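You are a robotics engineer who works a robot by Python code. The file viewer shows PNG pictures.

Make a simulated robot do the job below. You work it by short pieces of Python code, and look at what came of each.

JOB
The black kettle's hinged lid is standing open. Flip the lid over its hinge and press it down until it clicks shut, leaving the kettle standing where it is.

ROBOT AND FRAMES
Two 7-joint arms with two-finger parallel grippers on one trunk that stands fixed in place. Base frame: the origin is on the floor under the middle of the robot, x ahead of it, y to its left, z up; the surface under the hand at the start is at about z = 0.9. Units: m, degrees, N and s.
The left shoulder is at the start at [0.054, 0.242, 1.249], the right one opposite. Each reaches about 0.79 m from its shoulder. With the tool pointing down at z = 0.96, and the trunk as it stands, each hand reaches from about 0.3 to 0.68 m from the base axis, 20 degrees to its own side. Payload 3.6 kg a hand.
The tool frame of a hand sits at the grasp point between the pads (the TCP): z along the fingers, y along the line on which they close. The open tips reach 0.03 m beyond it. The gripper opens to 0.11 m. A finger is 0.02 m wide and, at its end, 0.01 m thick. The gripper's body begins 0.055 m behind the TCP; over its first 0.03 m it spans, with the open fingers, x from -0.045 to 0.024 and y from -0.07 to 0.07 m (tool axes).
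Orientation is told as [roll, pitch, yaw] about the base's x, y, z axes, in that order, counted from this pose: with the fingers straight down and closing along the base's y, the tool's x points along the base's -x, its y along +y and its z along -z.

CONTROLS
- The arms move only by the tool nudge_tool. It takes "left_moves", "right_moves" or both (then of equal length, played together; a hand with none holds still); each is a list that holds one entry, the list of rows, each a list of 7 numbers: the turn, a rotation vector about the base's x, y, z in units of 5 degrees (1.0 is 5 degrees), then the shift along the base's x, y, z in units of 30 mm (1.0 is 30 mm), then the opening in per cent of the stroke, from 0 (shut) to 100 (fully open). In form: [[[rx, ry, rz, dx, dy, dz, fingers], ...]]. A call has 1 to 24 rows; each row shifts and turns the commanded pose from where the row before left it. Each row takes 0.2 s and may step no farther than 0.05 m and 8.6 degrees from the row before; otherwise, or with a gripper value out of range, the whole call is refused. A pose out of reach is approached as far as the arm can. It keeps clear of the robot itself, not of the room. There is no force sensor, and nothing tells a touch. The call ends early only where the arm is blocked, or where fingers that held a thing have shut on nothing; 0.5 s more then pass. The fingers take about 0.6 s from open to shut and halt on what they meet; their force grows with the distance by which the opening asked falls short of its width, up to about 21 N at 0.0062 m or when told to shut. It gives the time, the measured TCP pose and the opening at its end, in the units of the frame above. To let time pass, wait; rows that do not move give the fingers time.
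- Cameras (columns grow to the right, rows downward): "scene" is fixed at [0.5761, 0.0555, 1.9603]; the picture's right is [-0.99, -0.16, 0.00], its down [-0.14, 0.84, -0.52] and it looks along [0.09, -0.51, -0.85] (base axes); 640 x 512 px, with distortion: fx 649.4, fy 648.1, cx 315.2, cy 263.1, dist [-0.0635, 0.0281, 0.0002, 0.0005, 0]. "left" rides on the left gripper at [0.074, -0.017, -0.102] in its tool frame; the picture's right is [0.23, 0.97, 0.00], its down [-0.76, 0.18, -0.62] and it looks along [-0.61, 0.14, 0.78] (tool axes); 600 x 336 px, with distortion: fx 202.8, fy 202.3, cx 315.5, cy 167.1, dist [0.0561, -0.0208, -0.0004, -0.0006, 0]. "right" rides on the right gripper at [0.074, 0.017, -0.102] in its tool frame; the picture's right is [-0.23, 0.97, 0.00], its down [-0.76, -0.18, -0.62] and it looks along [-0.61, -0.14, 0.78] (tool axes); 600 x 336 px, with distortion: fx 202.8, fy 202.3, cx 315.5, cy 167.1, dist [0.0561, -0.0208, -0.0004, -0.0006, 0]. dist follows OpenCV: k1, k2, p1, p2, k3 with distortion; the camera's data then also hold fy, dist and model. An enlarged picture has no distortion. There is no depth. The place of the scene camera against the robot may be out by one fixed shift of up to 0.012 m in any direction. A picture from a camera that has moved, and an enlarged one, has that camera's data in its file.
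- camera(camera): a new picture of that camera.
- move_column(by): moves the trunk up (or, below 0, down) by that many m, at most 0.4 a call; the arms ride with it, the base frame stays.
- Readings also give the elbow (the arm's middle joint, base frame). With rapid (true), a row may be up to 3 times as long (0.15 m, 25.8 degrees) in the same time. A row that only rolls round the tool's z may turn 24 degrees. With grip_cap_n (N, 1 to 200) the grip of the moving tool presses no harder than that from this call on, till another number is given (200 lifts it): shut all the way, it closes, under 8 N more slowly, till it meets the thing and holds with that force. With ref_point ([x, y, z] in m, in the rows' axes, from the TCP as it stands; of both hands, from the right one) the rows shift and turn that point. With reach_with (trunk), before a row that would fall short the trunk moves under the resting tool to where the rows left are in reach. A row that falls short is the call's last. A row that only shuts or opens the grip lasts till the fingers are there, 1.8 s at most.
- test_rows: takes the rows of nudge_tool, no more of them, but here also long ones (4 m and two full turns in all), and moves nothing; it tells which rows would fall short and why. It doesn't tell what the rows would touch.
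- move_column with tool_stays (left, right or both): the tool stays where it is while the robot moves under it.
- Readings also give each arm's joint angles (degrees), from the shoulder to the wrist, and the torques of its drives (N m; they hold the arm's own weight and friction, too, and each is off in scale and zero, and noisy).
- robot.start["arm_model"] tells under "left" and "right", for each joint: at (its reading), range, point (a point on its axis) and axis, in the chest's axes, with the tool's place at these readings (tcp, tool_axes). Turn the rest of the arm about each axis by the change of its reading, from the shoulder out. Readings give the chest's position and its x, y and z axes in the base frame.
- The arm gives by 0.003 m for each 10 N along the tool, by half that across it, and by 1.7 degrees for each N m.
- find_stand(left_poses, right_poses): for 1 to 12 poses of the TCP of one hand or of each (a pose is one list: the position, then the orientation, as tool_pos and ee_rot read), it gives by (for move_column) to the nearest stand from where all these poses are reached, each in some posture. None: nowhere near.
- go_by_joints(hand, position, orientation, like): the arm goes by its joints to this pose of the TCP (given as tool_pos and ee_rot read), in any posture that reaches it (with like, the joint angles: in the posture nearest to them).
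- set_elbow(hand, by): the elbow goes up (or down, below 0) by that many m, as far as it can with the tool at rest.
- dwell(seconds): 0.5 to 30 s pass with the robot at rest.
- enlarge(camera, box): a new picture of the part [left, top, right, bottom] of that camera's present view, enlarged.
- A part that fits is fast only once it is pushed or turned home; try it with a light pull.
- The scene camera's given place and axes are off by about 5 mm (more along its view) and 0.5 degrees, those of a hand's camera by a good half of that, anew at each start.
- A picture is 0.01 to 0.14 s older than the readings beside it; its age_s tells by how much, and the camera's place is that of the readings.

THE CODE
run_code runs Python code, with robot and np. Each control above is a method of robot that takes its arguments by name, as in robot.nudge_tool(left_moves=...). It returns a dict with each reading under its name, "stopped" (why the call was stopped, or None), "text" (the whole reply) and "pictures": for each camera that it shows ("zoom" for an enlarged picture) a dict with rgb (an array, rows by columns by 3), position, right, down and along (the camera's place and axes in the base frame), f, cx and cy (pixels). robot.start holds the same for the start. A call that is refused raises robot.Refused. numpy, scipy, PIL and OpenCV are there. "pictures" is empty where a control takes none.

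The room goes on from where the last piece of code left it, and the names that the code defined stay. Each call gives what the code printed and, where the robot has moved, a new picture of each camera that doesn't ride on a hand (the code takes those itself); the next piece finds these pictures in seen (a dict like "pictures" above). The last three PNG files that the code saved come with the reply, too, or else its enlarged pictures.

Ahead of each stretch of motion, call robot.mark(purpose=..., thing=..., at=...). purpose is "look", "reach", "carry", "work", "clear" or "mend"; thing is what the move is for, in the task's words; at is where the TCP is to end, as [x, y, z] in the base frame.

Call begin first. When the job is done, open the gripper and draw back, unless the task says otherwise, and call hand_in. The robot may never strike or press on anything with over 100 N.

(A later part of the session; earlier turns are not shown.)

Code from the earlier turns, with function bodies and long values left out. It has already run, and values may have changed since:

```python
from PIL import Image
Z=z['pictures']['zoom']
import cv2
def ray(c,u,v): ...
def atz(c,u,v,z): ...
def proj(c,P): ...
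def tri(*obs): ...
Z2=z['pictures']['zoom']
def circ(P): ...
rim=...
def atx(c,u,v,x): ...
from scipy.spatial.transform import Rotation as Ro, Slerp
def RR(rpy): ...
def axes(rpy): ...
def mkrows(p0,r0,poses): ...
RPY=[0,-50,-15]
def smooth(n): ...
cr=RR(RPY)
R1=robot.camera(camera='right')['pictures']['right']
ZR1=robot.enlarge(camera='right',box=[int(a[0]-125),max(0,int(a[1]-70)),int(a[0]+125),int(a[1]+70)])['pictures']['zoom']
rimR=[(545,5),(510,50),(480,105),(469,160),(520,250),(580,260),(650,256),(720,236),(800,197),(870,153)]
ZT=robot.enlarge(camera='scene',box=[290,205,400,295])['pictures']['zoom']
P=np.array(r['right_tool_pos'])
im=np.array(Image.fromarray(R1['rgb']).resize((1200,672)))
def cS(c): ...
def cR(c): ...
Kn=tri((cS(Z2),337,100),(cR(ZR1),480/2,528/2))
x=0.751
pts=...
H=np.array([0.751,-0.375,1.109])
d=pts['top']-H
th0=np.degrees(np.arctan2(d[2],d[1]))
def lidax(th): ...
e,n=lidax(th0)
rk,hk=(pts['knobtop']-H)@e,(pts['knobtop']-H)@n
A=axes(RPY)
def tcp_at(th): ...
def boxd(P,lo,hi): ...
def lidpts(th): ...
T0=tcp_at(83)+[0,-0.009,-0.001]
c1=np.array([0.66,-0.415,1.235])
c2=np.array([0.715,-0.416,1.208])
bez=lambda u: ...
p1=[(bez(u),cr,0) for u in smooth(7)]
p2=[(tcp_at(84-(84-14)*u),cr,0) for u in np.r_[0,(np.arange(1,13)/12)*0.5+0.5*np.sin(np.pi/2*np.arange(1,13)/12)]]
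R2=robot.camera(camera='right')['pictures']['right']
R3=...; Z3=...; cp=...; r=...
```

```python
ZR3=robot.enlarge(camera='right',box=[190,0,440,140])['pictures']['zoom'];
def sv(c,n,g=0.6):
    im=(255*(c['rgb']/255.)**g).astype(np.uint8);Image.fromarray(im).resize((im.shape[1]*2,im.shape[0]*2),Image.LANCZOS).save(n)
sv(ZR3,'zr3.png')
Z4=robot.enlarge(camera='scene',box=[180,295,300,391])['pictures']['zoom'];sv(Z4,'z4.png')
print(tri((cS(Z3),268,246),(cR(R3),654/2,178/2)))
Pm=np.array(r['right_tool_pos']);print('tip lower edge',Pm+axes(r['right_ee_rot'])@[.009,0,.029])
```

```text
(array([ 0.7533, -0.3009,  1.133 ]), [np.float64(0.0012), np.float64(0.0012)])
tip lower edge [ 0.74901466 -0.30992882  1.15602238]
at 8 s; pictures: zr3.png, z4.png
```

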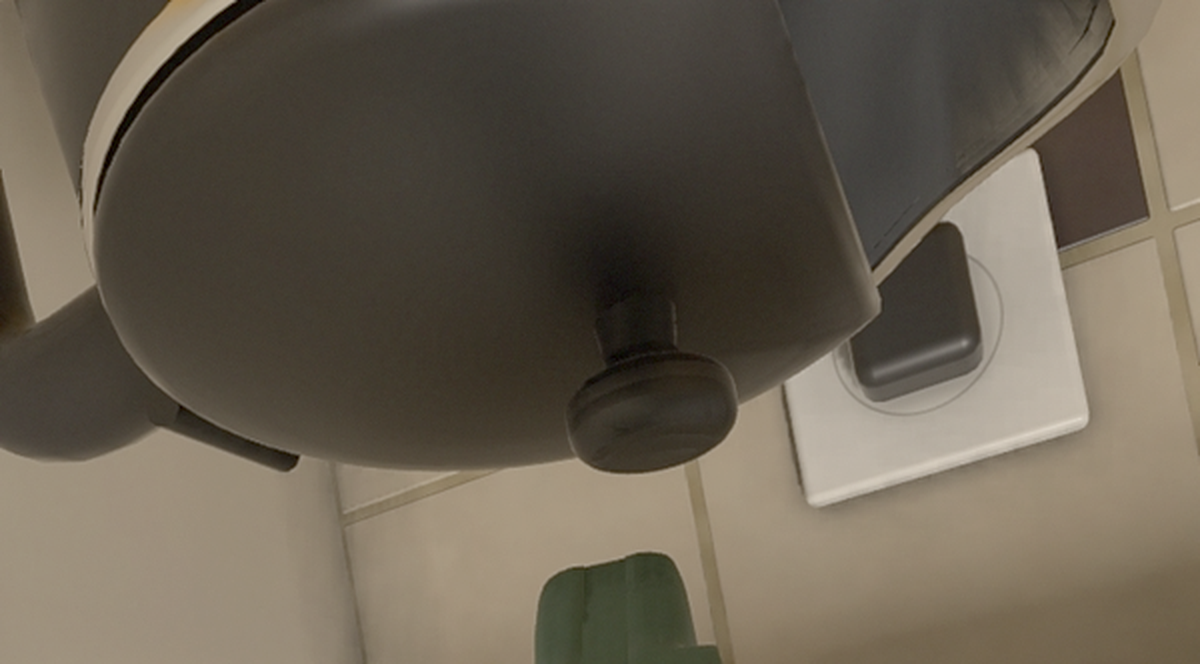

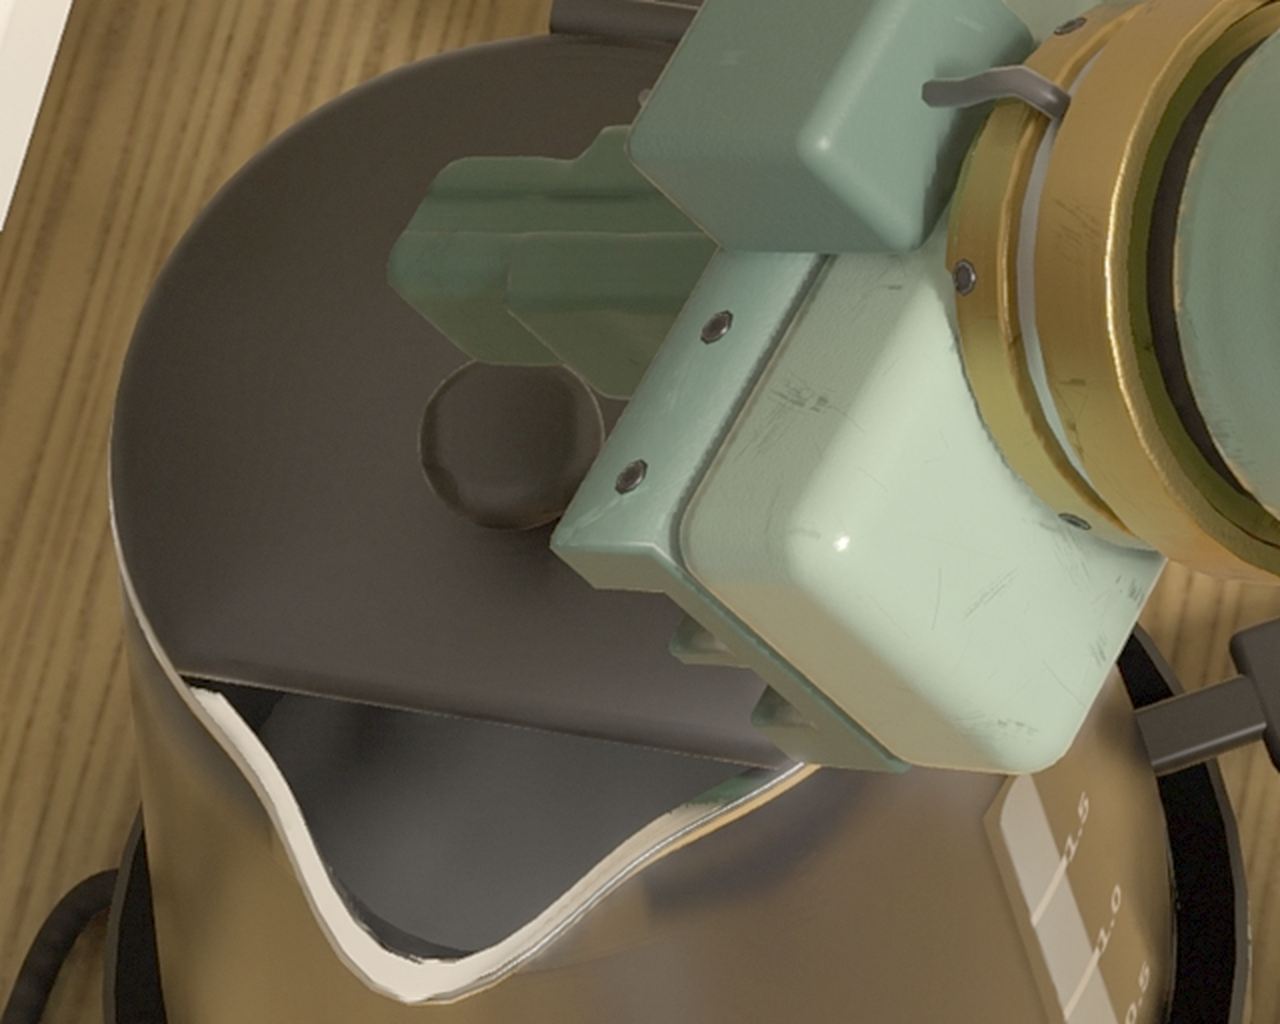

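```python
tq0=np.array(r['right_joint torques'])
offs=[(0.001,0.004,-0.005),(0.0025,0.008,-0.012),(0.003,0.009,-0.017),(0.003,0.009,-0.021),(0.003,0.009,-0.0245),(0.003,0.009,-0.027)]
p3=[(cp+np.array(o),cr,0) for o in offs]
robot.mark(purpose='work',thing="kettle's lid",at=p3[-1][0].tolist())
r=robot.nudge_tool(right_moves=mkrows(cp,cr,p3));cp=p3[-1][0];print(cp);print(r['text']);print(np.array(r['right_joint torques'])-tq0)
ZR4=robot.enlarge(camera='right',box=[190,50,440,190])['pictures']['zoom'];sv(ZR4,'zr4.png')
Z5=robot.enlarge(camera='scene',box=[180,295,300,391])['pictures']['zoom'];sv(Z5,'z5.png')
```

```text
[ 0.73738126 -0.29762139  1.15313966]
time_s: 9.3
left_tool_pos: [0.407, -0.0373, 1.3681]
left_ee_rot: [0.1, 0.0, 0.1]
left_finger_gap: 0.1102
left_joint angles: [142.8, -2.4, -101.3, 60.7, -88.5, 128.6, -162.5]
left_joint torques: [15.42, 5.36, 2.25, -2.59, -0.06, -0.08, 0.03]
left_elbow: [0.2686, 0.1992, 1.4743]
right_tool_pos: [0.7336, -0.2953, 1.1683]
right_ee_rot: [-0.3, -52.0, -15.2]
right_finger_gap: 0.0001
right_joint angles: [73.2, -15.8, 31.7, 64.8, 121.5, 81.8, 149.1]
right_joint torques: [1.6, -0.74, 2.0, -2.02, -0.63, 2.59, -0.14]
right_elbow: [0.3442, -0.1689, 1.1541]
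right joints allow a turn about the tool's z of: [30.0, -350.0]
trunk travel left (down, up): [-0.364, 0.399]
chest position: [0.0325, 0.001, 1.2506]
chest axes: [[0.9956, 0.0, -0.0939], [-0.0001, 1.0, -0.0009], [0.0939, 0.0009, 0.9956]]
[-2.046e+01  2.200e-01  4.620e+00 -7.340e+00 -6.000e-01  3.140e+00
  1.000e-02]
at 9 s; pictures: scene, zr4.png, z5.png
```

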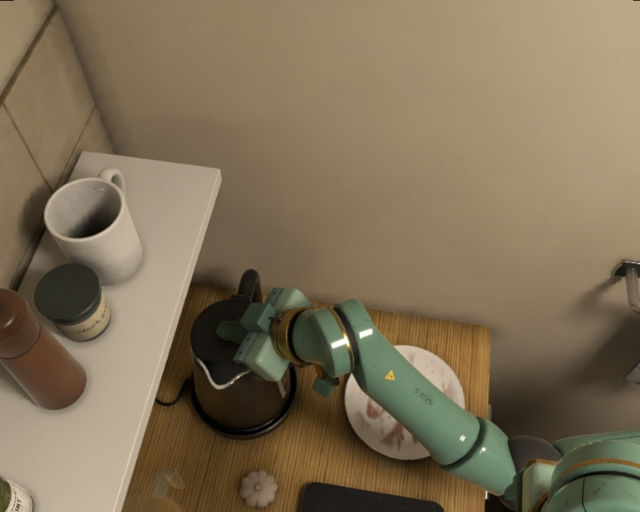

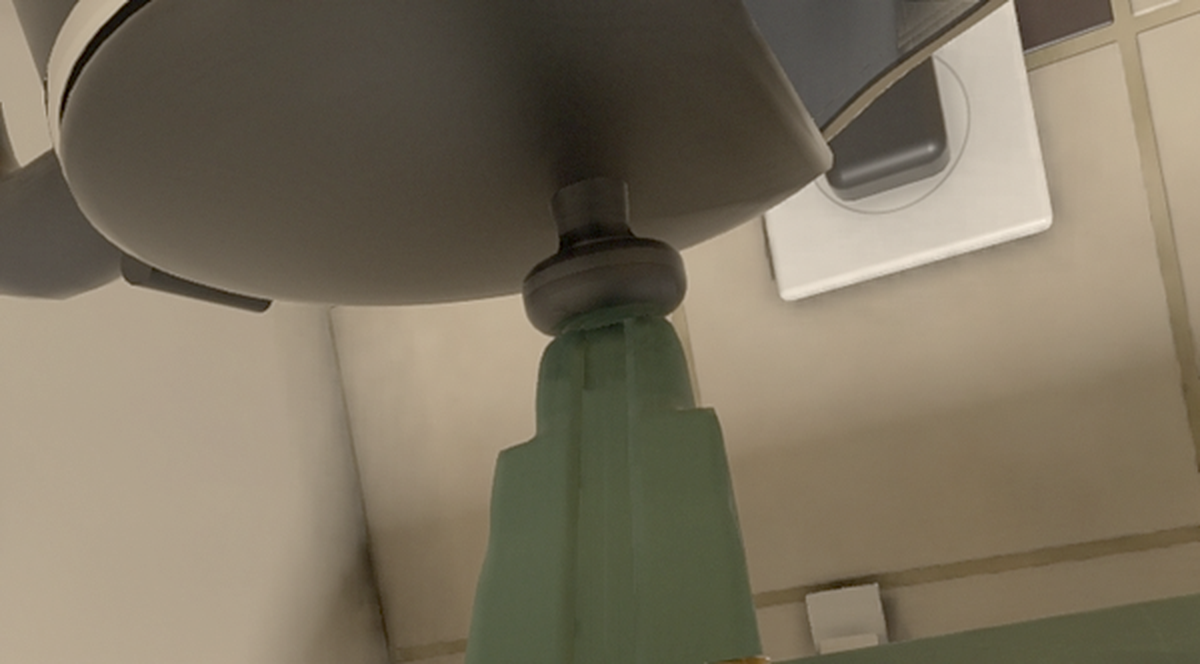

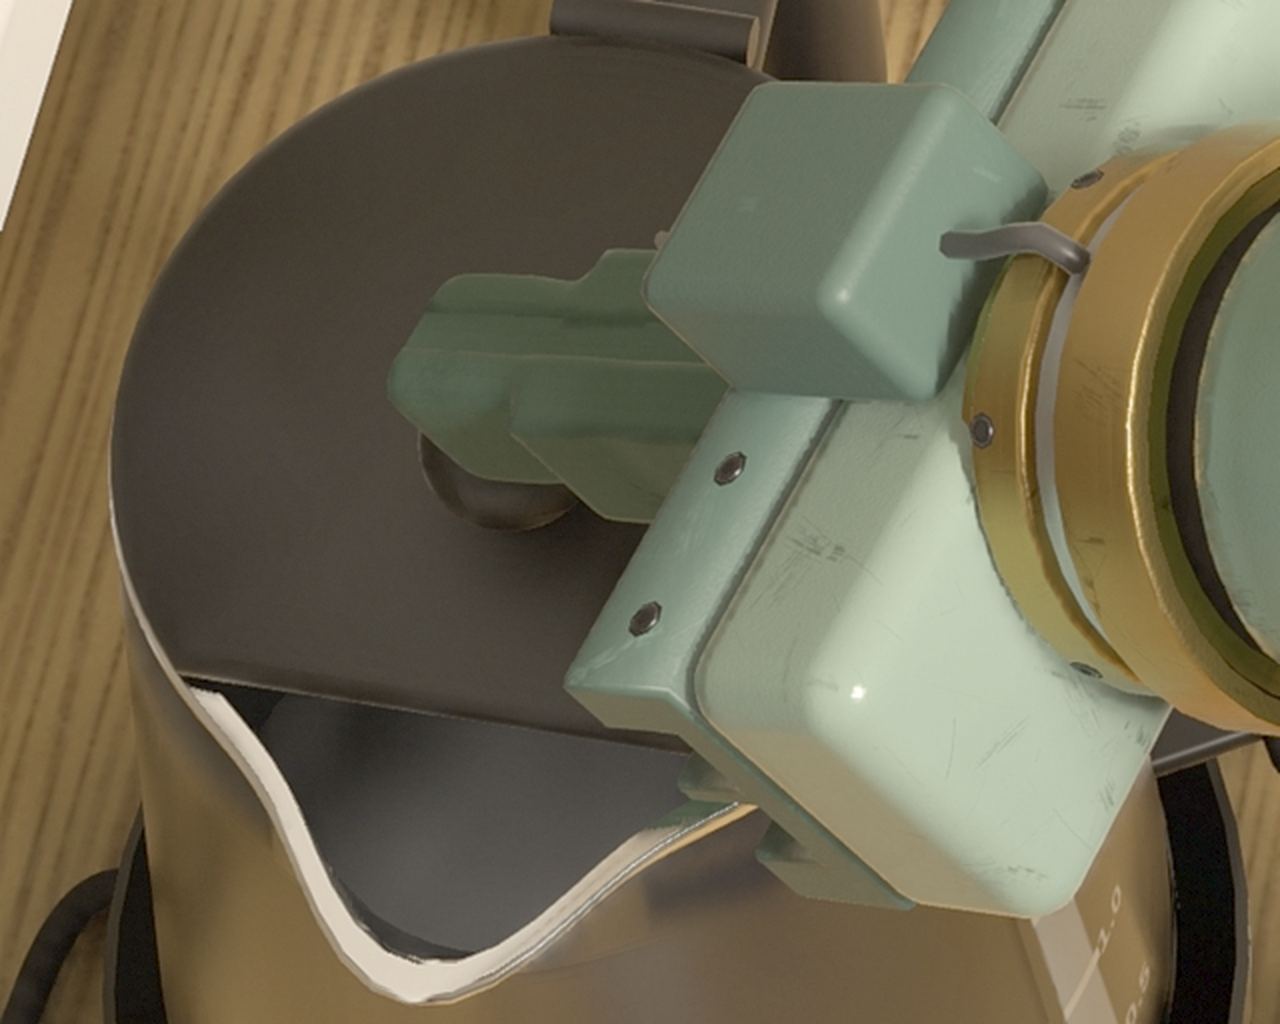

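```python
def jac(r):
    m=robot.start['arm_model']['right'];pts_=np.array(m['point']);ax=np.array(m['axis']);t=np.array(m['tcp']);dq=np.array(r['right_joint angles'])-m['at']
    for i in range(7):
        R=Ro.from_rotvec(ax[i]/np.linalg.norm(ax[i])*dq[i],degrees=True)
        t=pts_[i]+R.apply(t-pts_[i])
        for j in range(i+1,7): pts_[j]=pts_[i]+R.apply(pts_[j]-pts_[i]);ax[j]=R.apply(ax[j])
    C=np.array(r['chest axes']);o=np.array(r['chest position'])
    t=o+t@C;pts_=o+pts_@C;ax=ax@C
    tip=t+axes(r['right_ee_rot'])@[.009,0,.029]
    return np.array([np.cross(ax[i],tip-pts_[i]) for i in range(7)]),t
J,t=jac(r);print(t,J.round(3));dt=np.array(r['right_joint torques'])-tq0
F=np.linalg.lstsq(J,dt,rcond=None)[0];print('force',F,(J@F-dt).round(2))
R4=robot.camera(camera='right')['pictures']['right']
ZR5=robot.enlarge(camera='right',box=[185,0,455,150])['pictures']['zoom'];sv(ZR5,'zr5.png')
g=lambda c:cv2.cvtColor(c['rgb'],cv2.COLOR_RGB2GRAY).astype(np.float32)
a,b=g(Z4),g(Z5)
for n,(x0,y0,x1,y1) in dict(edge=(120,325,260,375),spout=(150,440,290,510),hinge=(255,0,310,30),knob=(215,246,270,272)).items():
    w=np.eye(2,3,dtype=np.float32)
    try: print(n,cv2.findTransformECC(a[y0:y1,x0:x1],b[y0:y1,x0:x1],w,cv2.MOTION_TRANSLATION)[1][:,2])
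    except Exception as e: print(n,'fail')
print('far corner before',tri((cS(Z4),176/2,672/2),(cR(ZR3),880/2,303/2)),'now',tri((cS(Z5),176/2,674/2),(cR(ZR4),832/2,158/2)))
print('hinge far end',tri((cS(Z5),552/2,15/2),(cR(ZR4),268/2,303/2)),'near',tri((cS(Z5),755/2,42/2),(cR(ZR4),127/2,268/2)))
```

```text
[ 0.73275558 -0.2948511   1.16856431] [[ 0.106  0.001  0.698]
 [-0.054 -0.686  0.023]
 [-0.05  -0.159 -0.242]
 [-0.063 -0.233  0.331]
 [ 0.071  0.194  0.02 ]
 [-0.075  0.126 -0.124]
 [ 0.002  0.009 -0.   ]]
force [ -8.0434114   -0.18870797 -26.27079126] [ 1.28 -0.25  2.18 -0.8  -0.53  0.7  -0.03]
edge [0.02644935 0.05262995]
spout [0.08795922 0.2438848 ]
hinge [0.14495838 0.35331154]
knob [0.33824247 0.77881414]
far corner before (array([ 0.7936, -0.2704,  1.1102]), [np.float64(0.0011), np.float64(0.0011)]) now (array([ 0.7937, -0.2708,  1.1095]), [np.float64(0.0015), np.float64(0.0015)])
hinge far end (array([ 0.7653, -0.3752,  1.1124]), [np.float64(0.0025), np.float64(0.0025)]) near (array([ 0.7359, -0.377 ,  1.111 ]), [np.float64(0.0034), np.float64(0.0034)])
at 9 s; pictures: zr5.png
```

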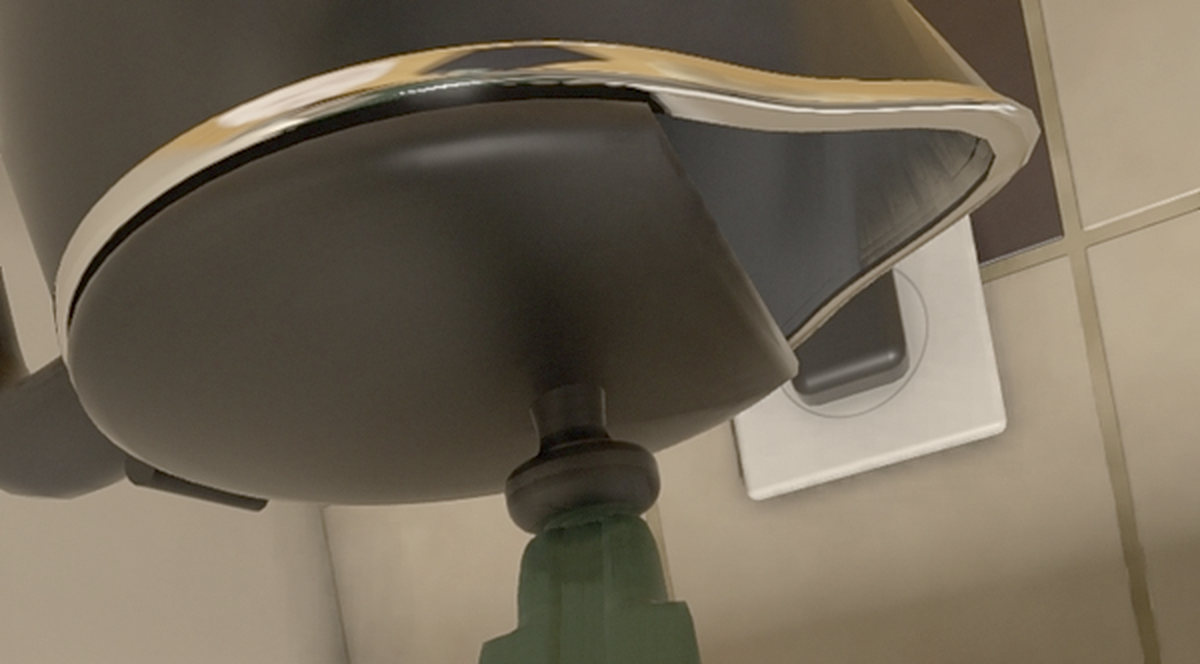

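```python
ZA=robot.enlarge(camera='right',box=[280,0,380,56])['pictures']['zoom'];sv(ZA,'za.png',0.45)
ZB=robot.enlarge(camera='right',box=[190,20,290,76])['pictures']['zoom'];sv(ZB,'zb.png',0.45)
ZC=robot.enlarge(camera='right',box=[170,65,270,121])['pictures']['zoom'];sv(ZC,'zc.png',0.45)
```

```text
at 9 s; pictures: za.png, zb.png, zc.png
```

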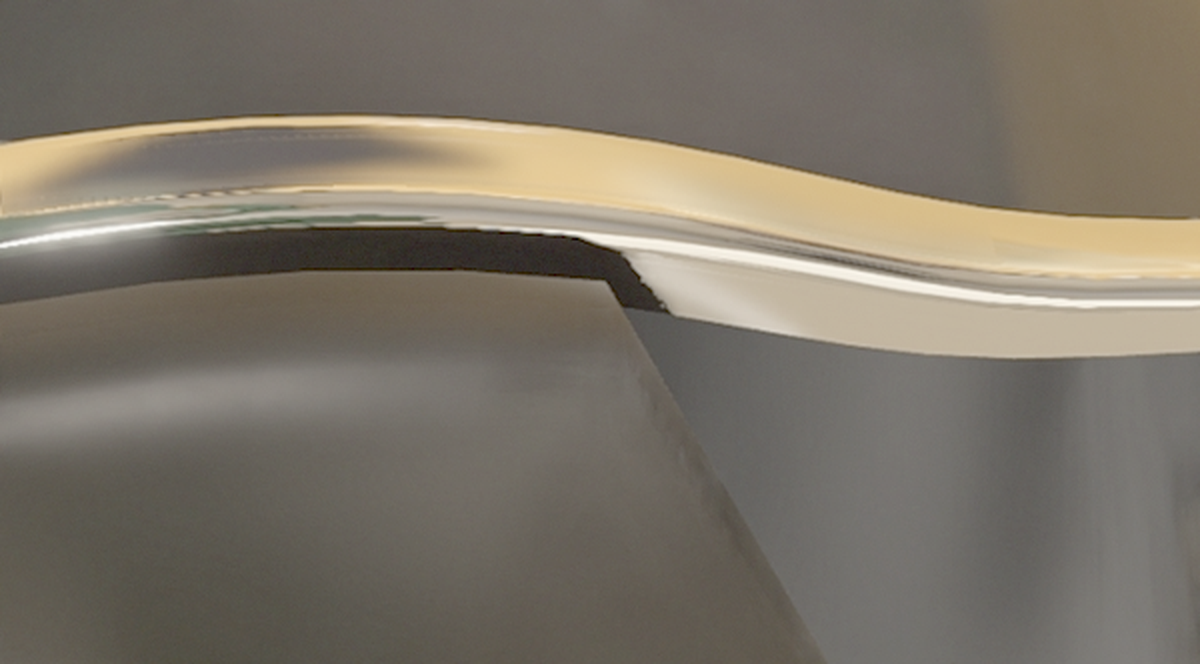

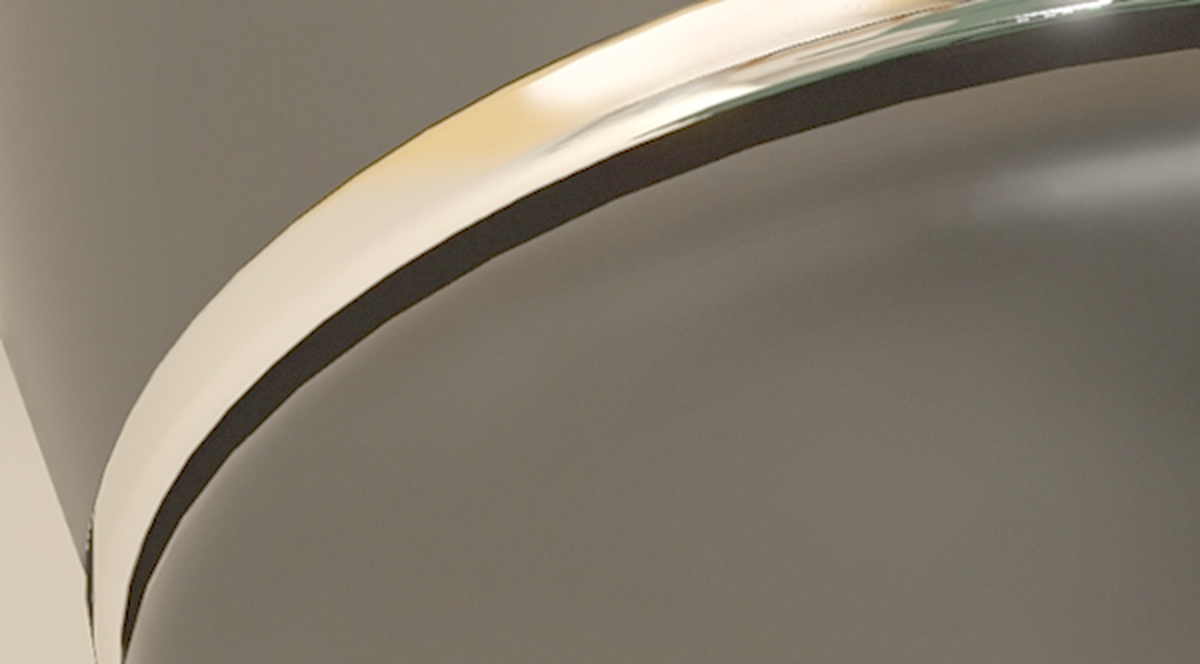

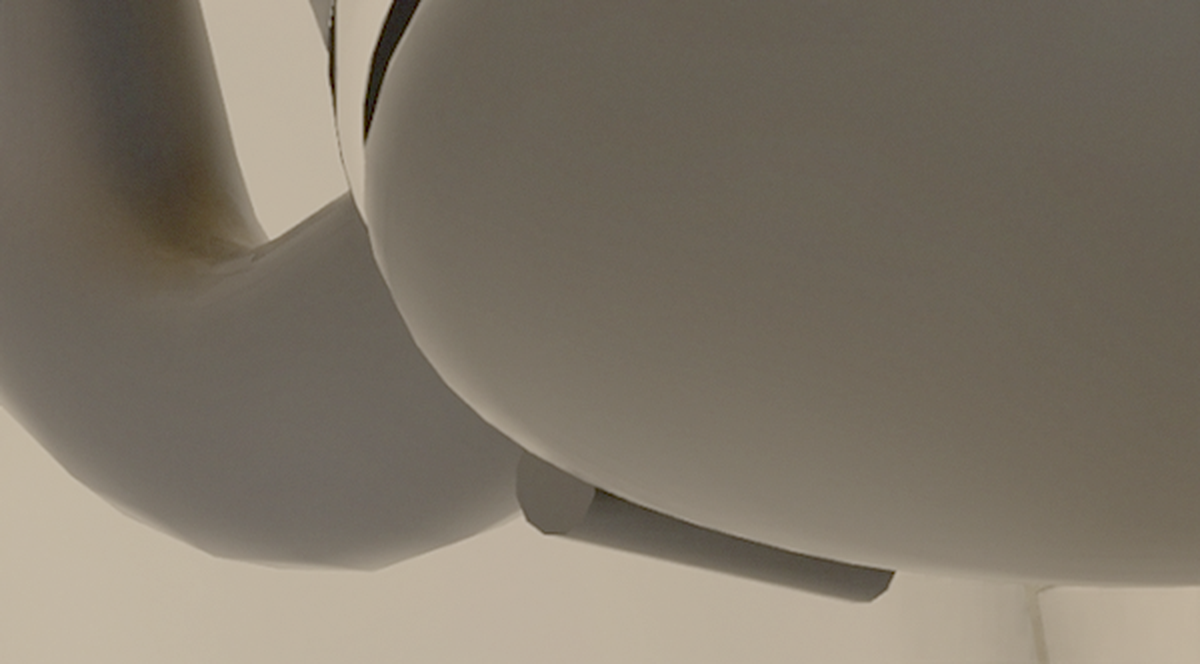

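```python
E=np.array([0.59,-0.29,1.25]);c1=cp+[0,0,0.06];c2=np.array([0.68,-0.293,1.24])
bez=lambda u:(1-u)**3*cp+3*u*(1-u)**2*c1+3*u*u*(1-u)*c2+u**3*E
p4=[(bez(u),cr,float(np.clip((u-0.25)/0.6,0,1)*100)) for u in smooth(9)]
robot.mark(purpose='clear',thing="kettle's lid",at=E.tolist())
r=robot.nudge_tool(right_moves=mkrows(cp,cr,p4));cp=E;print(r['stopped'],r['right_tool_pos'],r['right_finger_gap'])
Z6=robot.enlarge(camera='scene',box=[180,295,300,391])['pictures']['zoom'];sv(Z6,'z6.png')
Z7=robot.enlarge(camera='scene',box=[150,230,350,450])['pictures']['zoom'];Image.fromarray(np.hstack([Z['rgb'],Z7['rgb']])).save('cmp.png')
im=np.vstack([c['rgb'][315:385,60:300] for c in (Z4,Z5,Z6)]);im=(255*(im/255.)**0.55).astype(np.uint8)
Image.fromarray(im).resize((960,840),Image.LANCZOS).save('seam.png')
```

```text
None [0.589, -0.2885, 1.2508] 0.1095
at 12 s; pictures: scene, z6.png, cmp.png, seam.png
```

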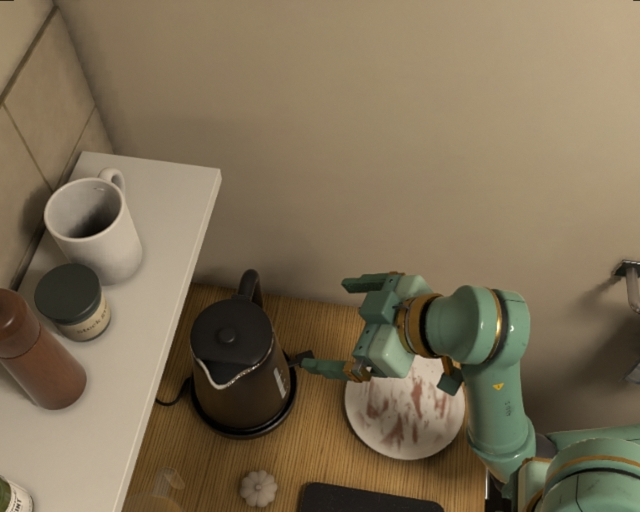

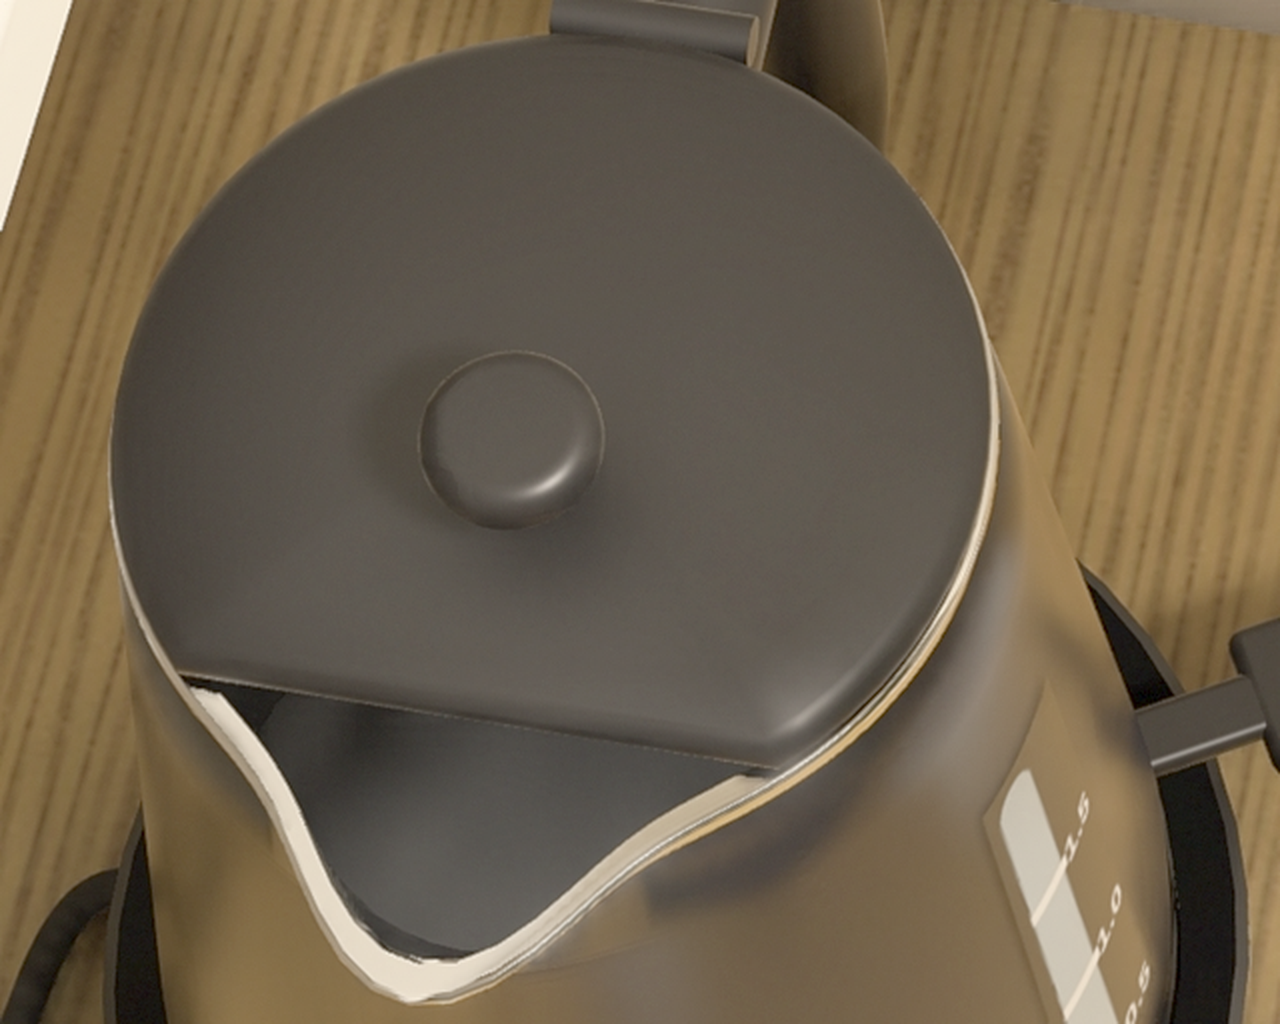

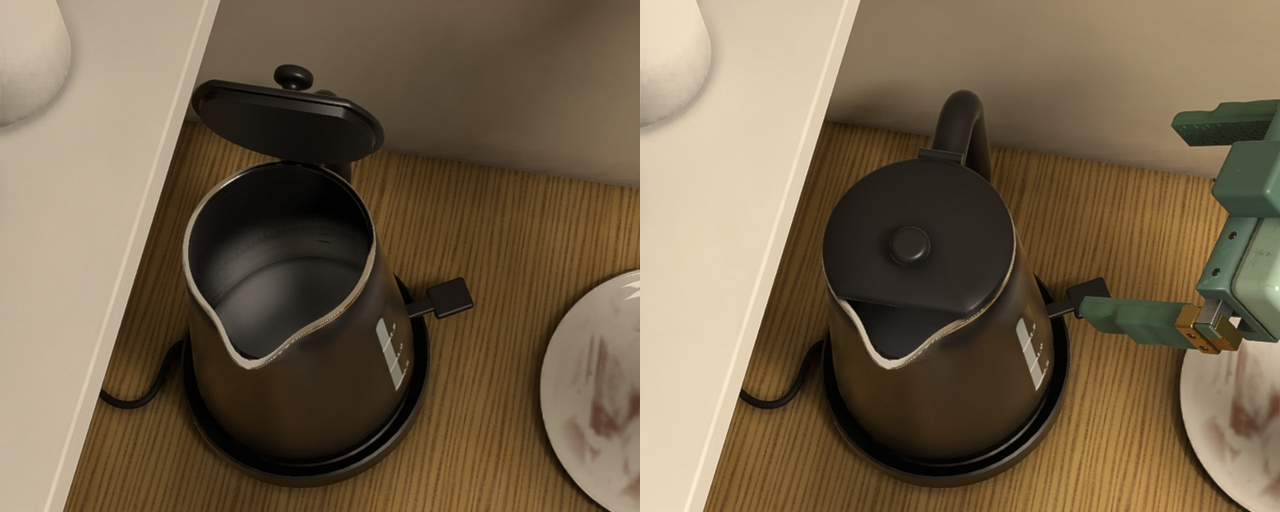

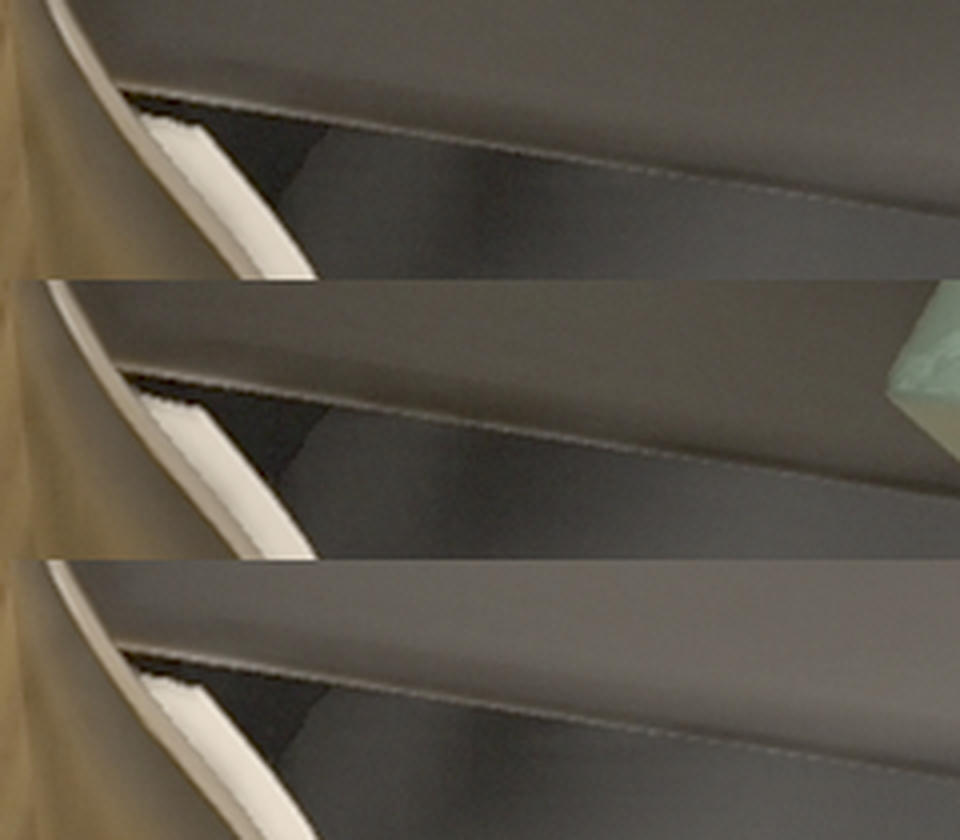

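Request:
hand_in()

```text
Handed in.
```

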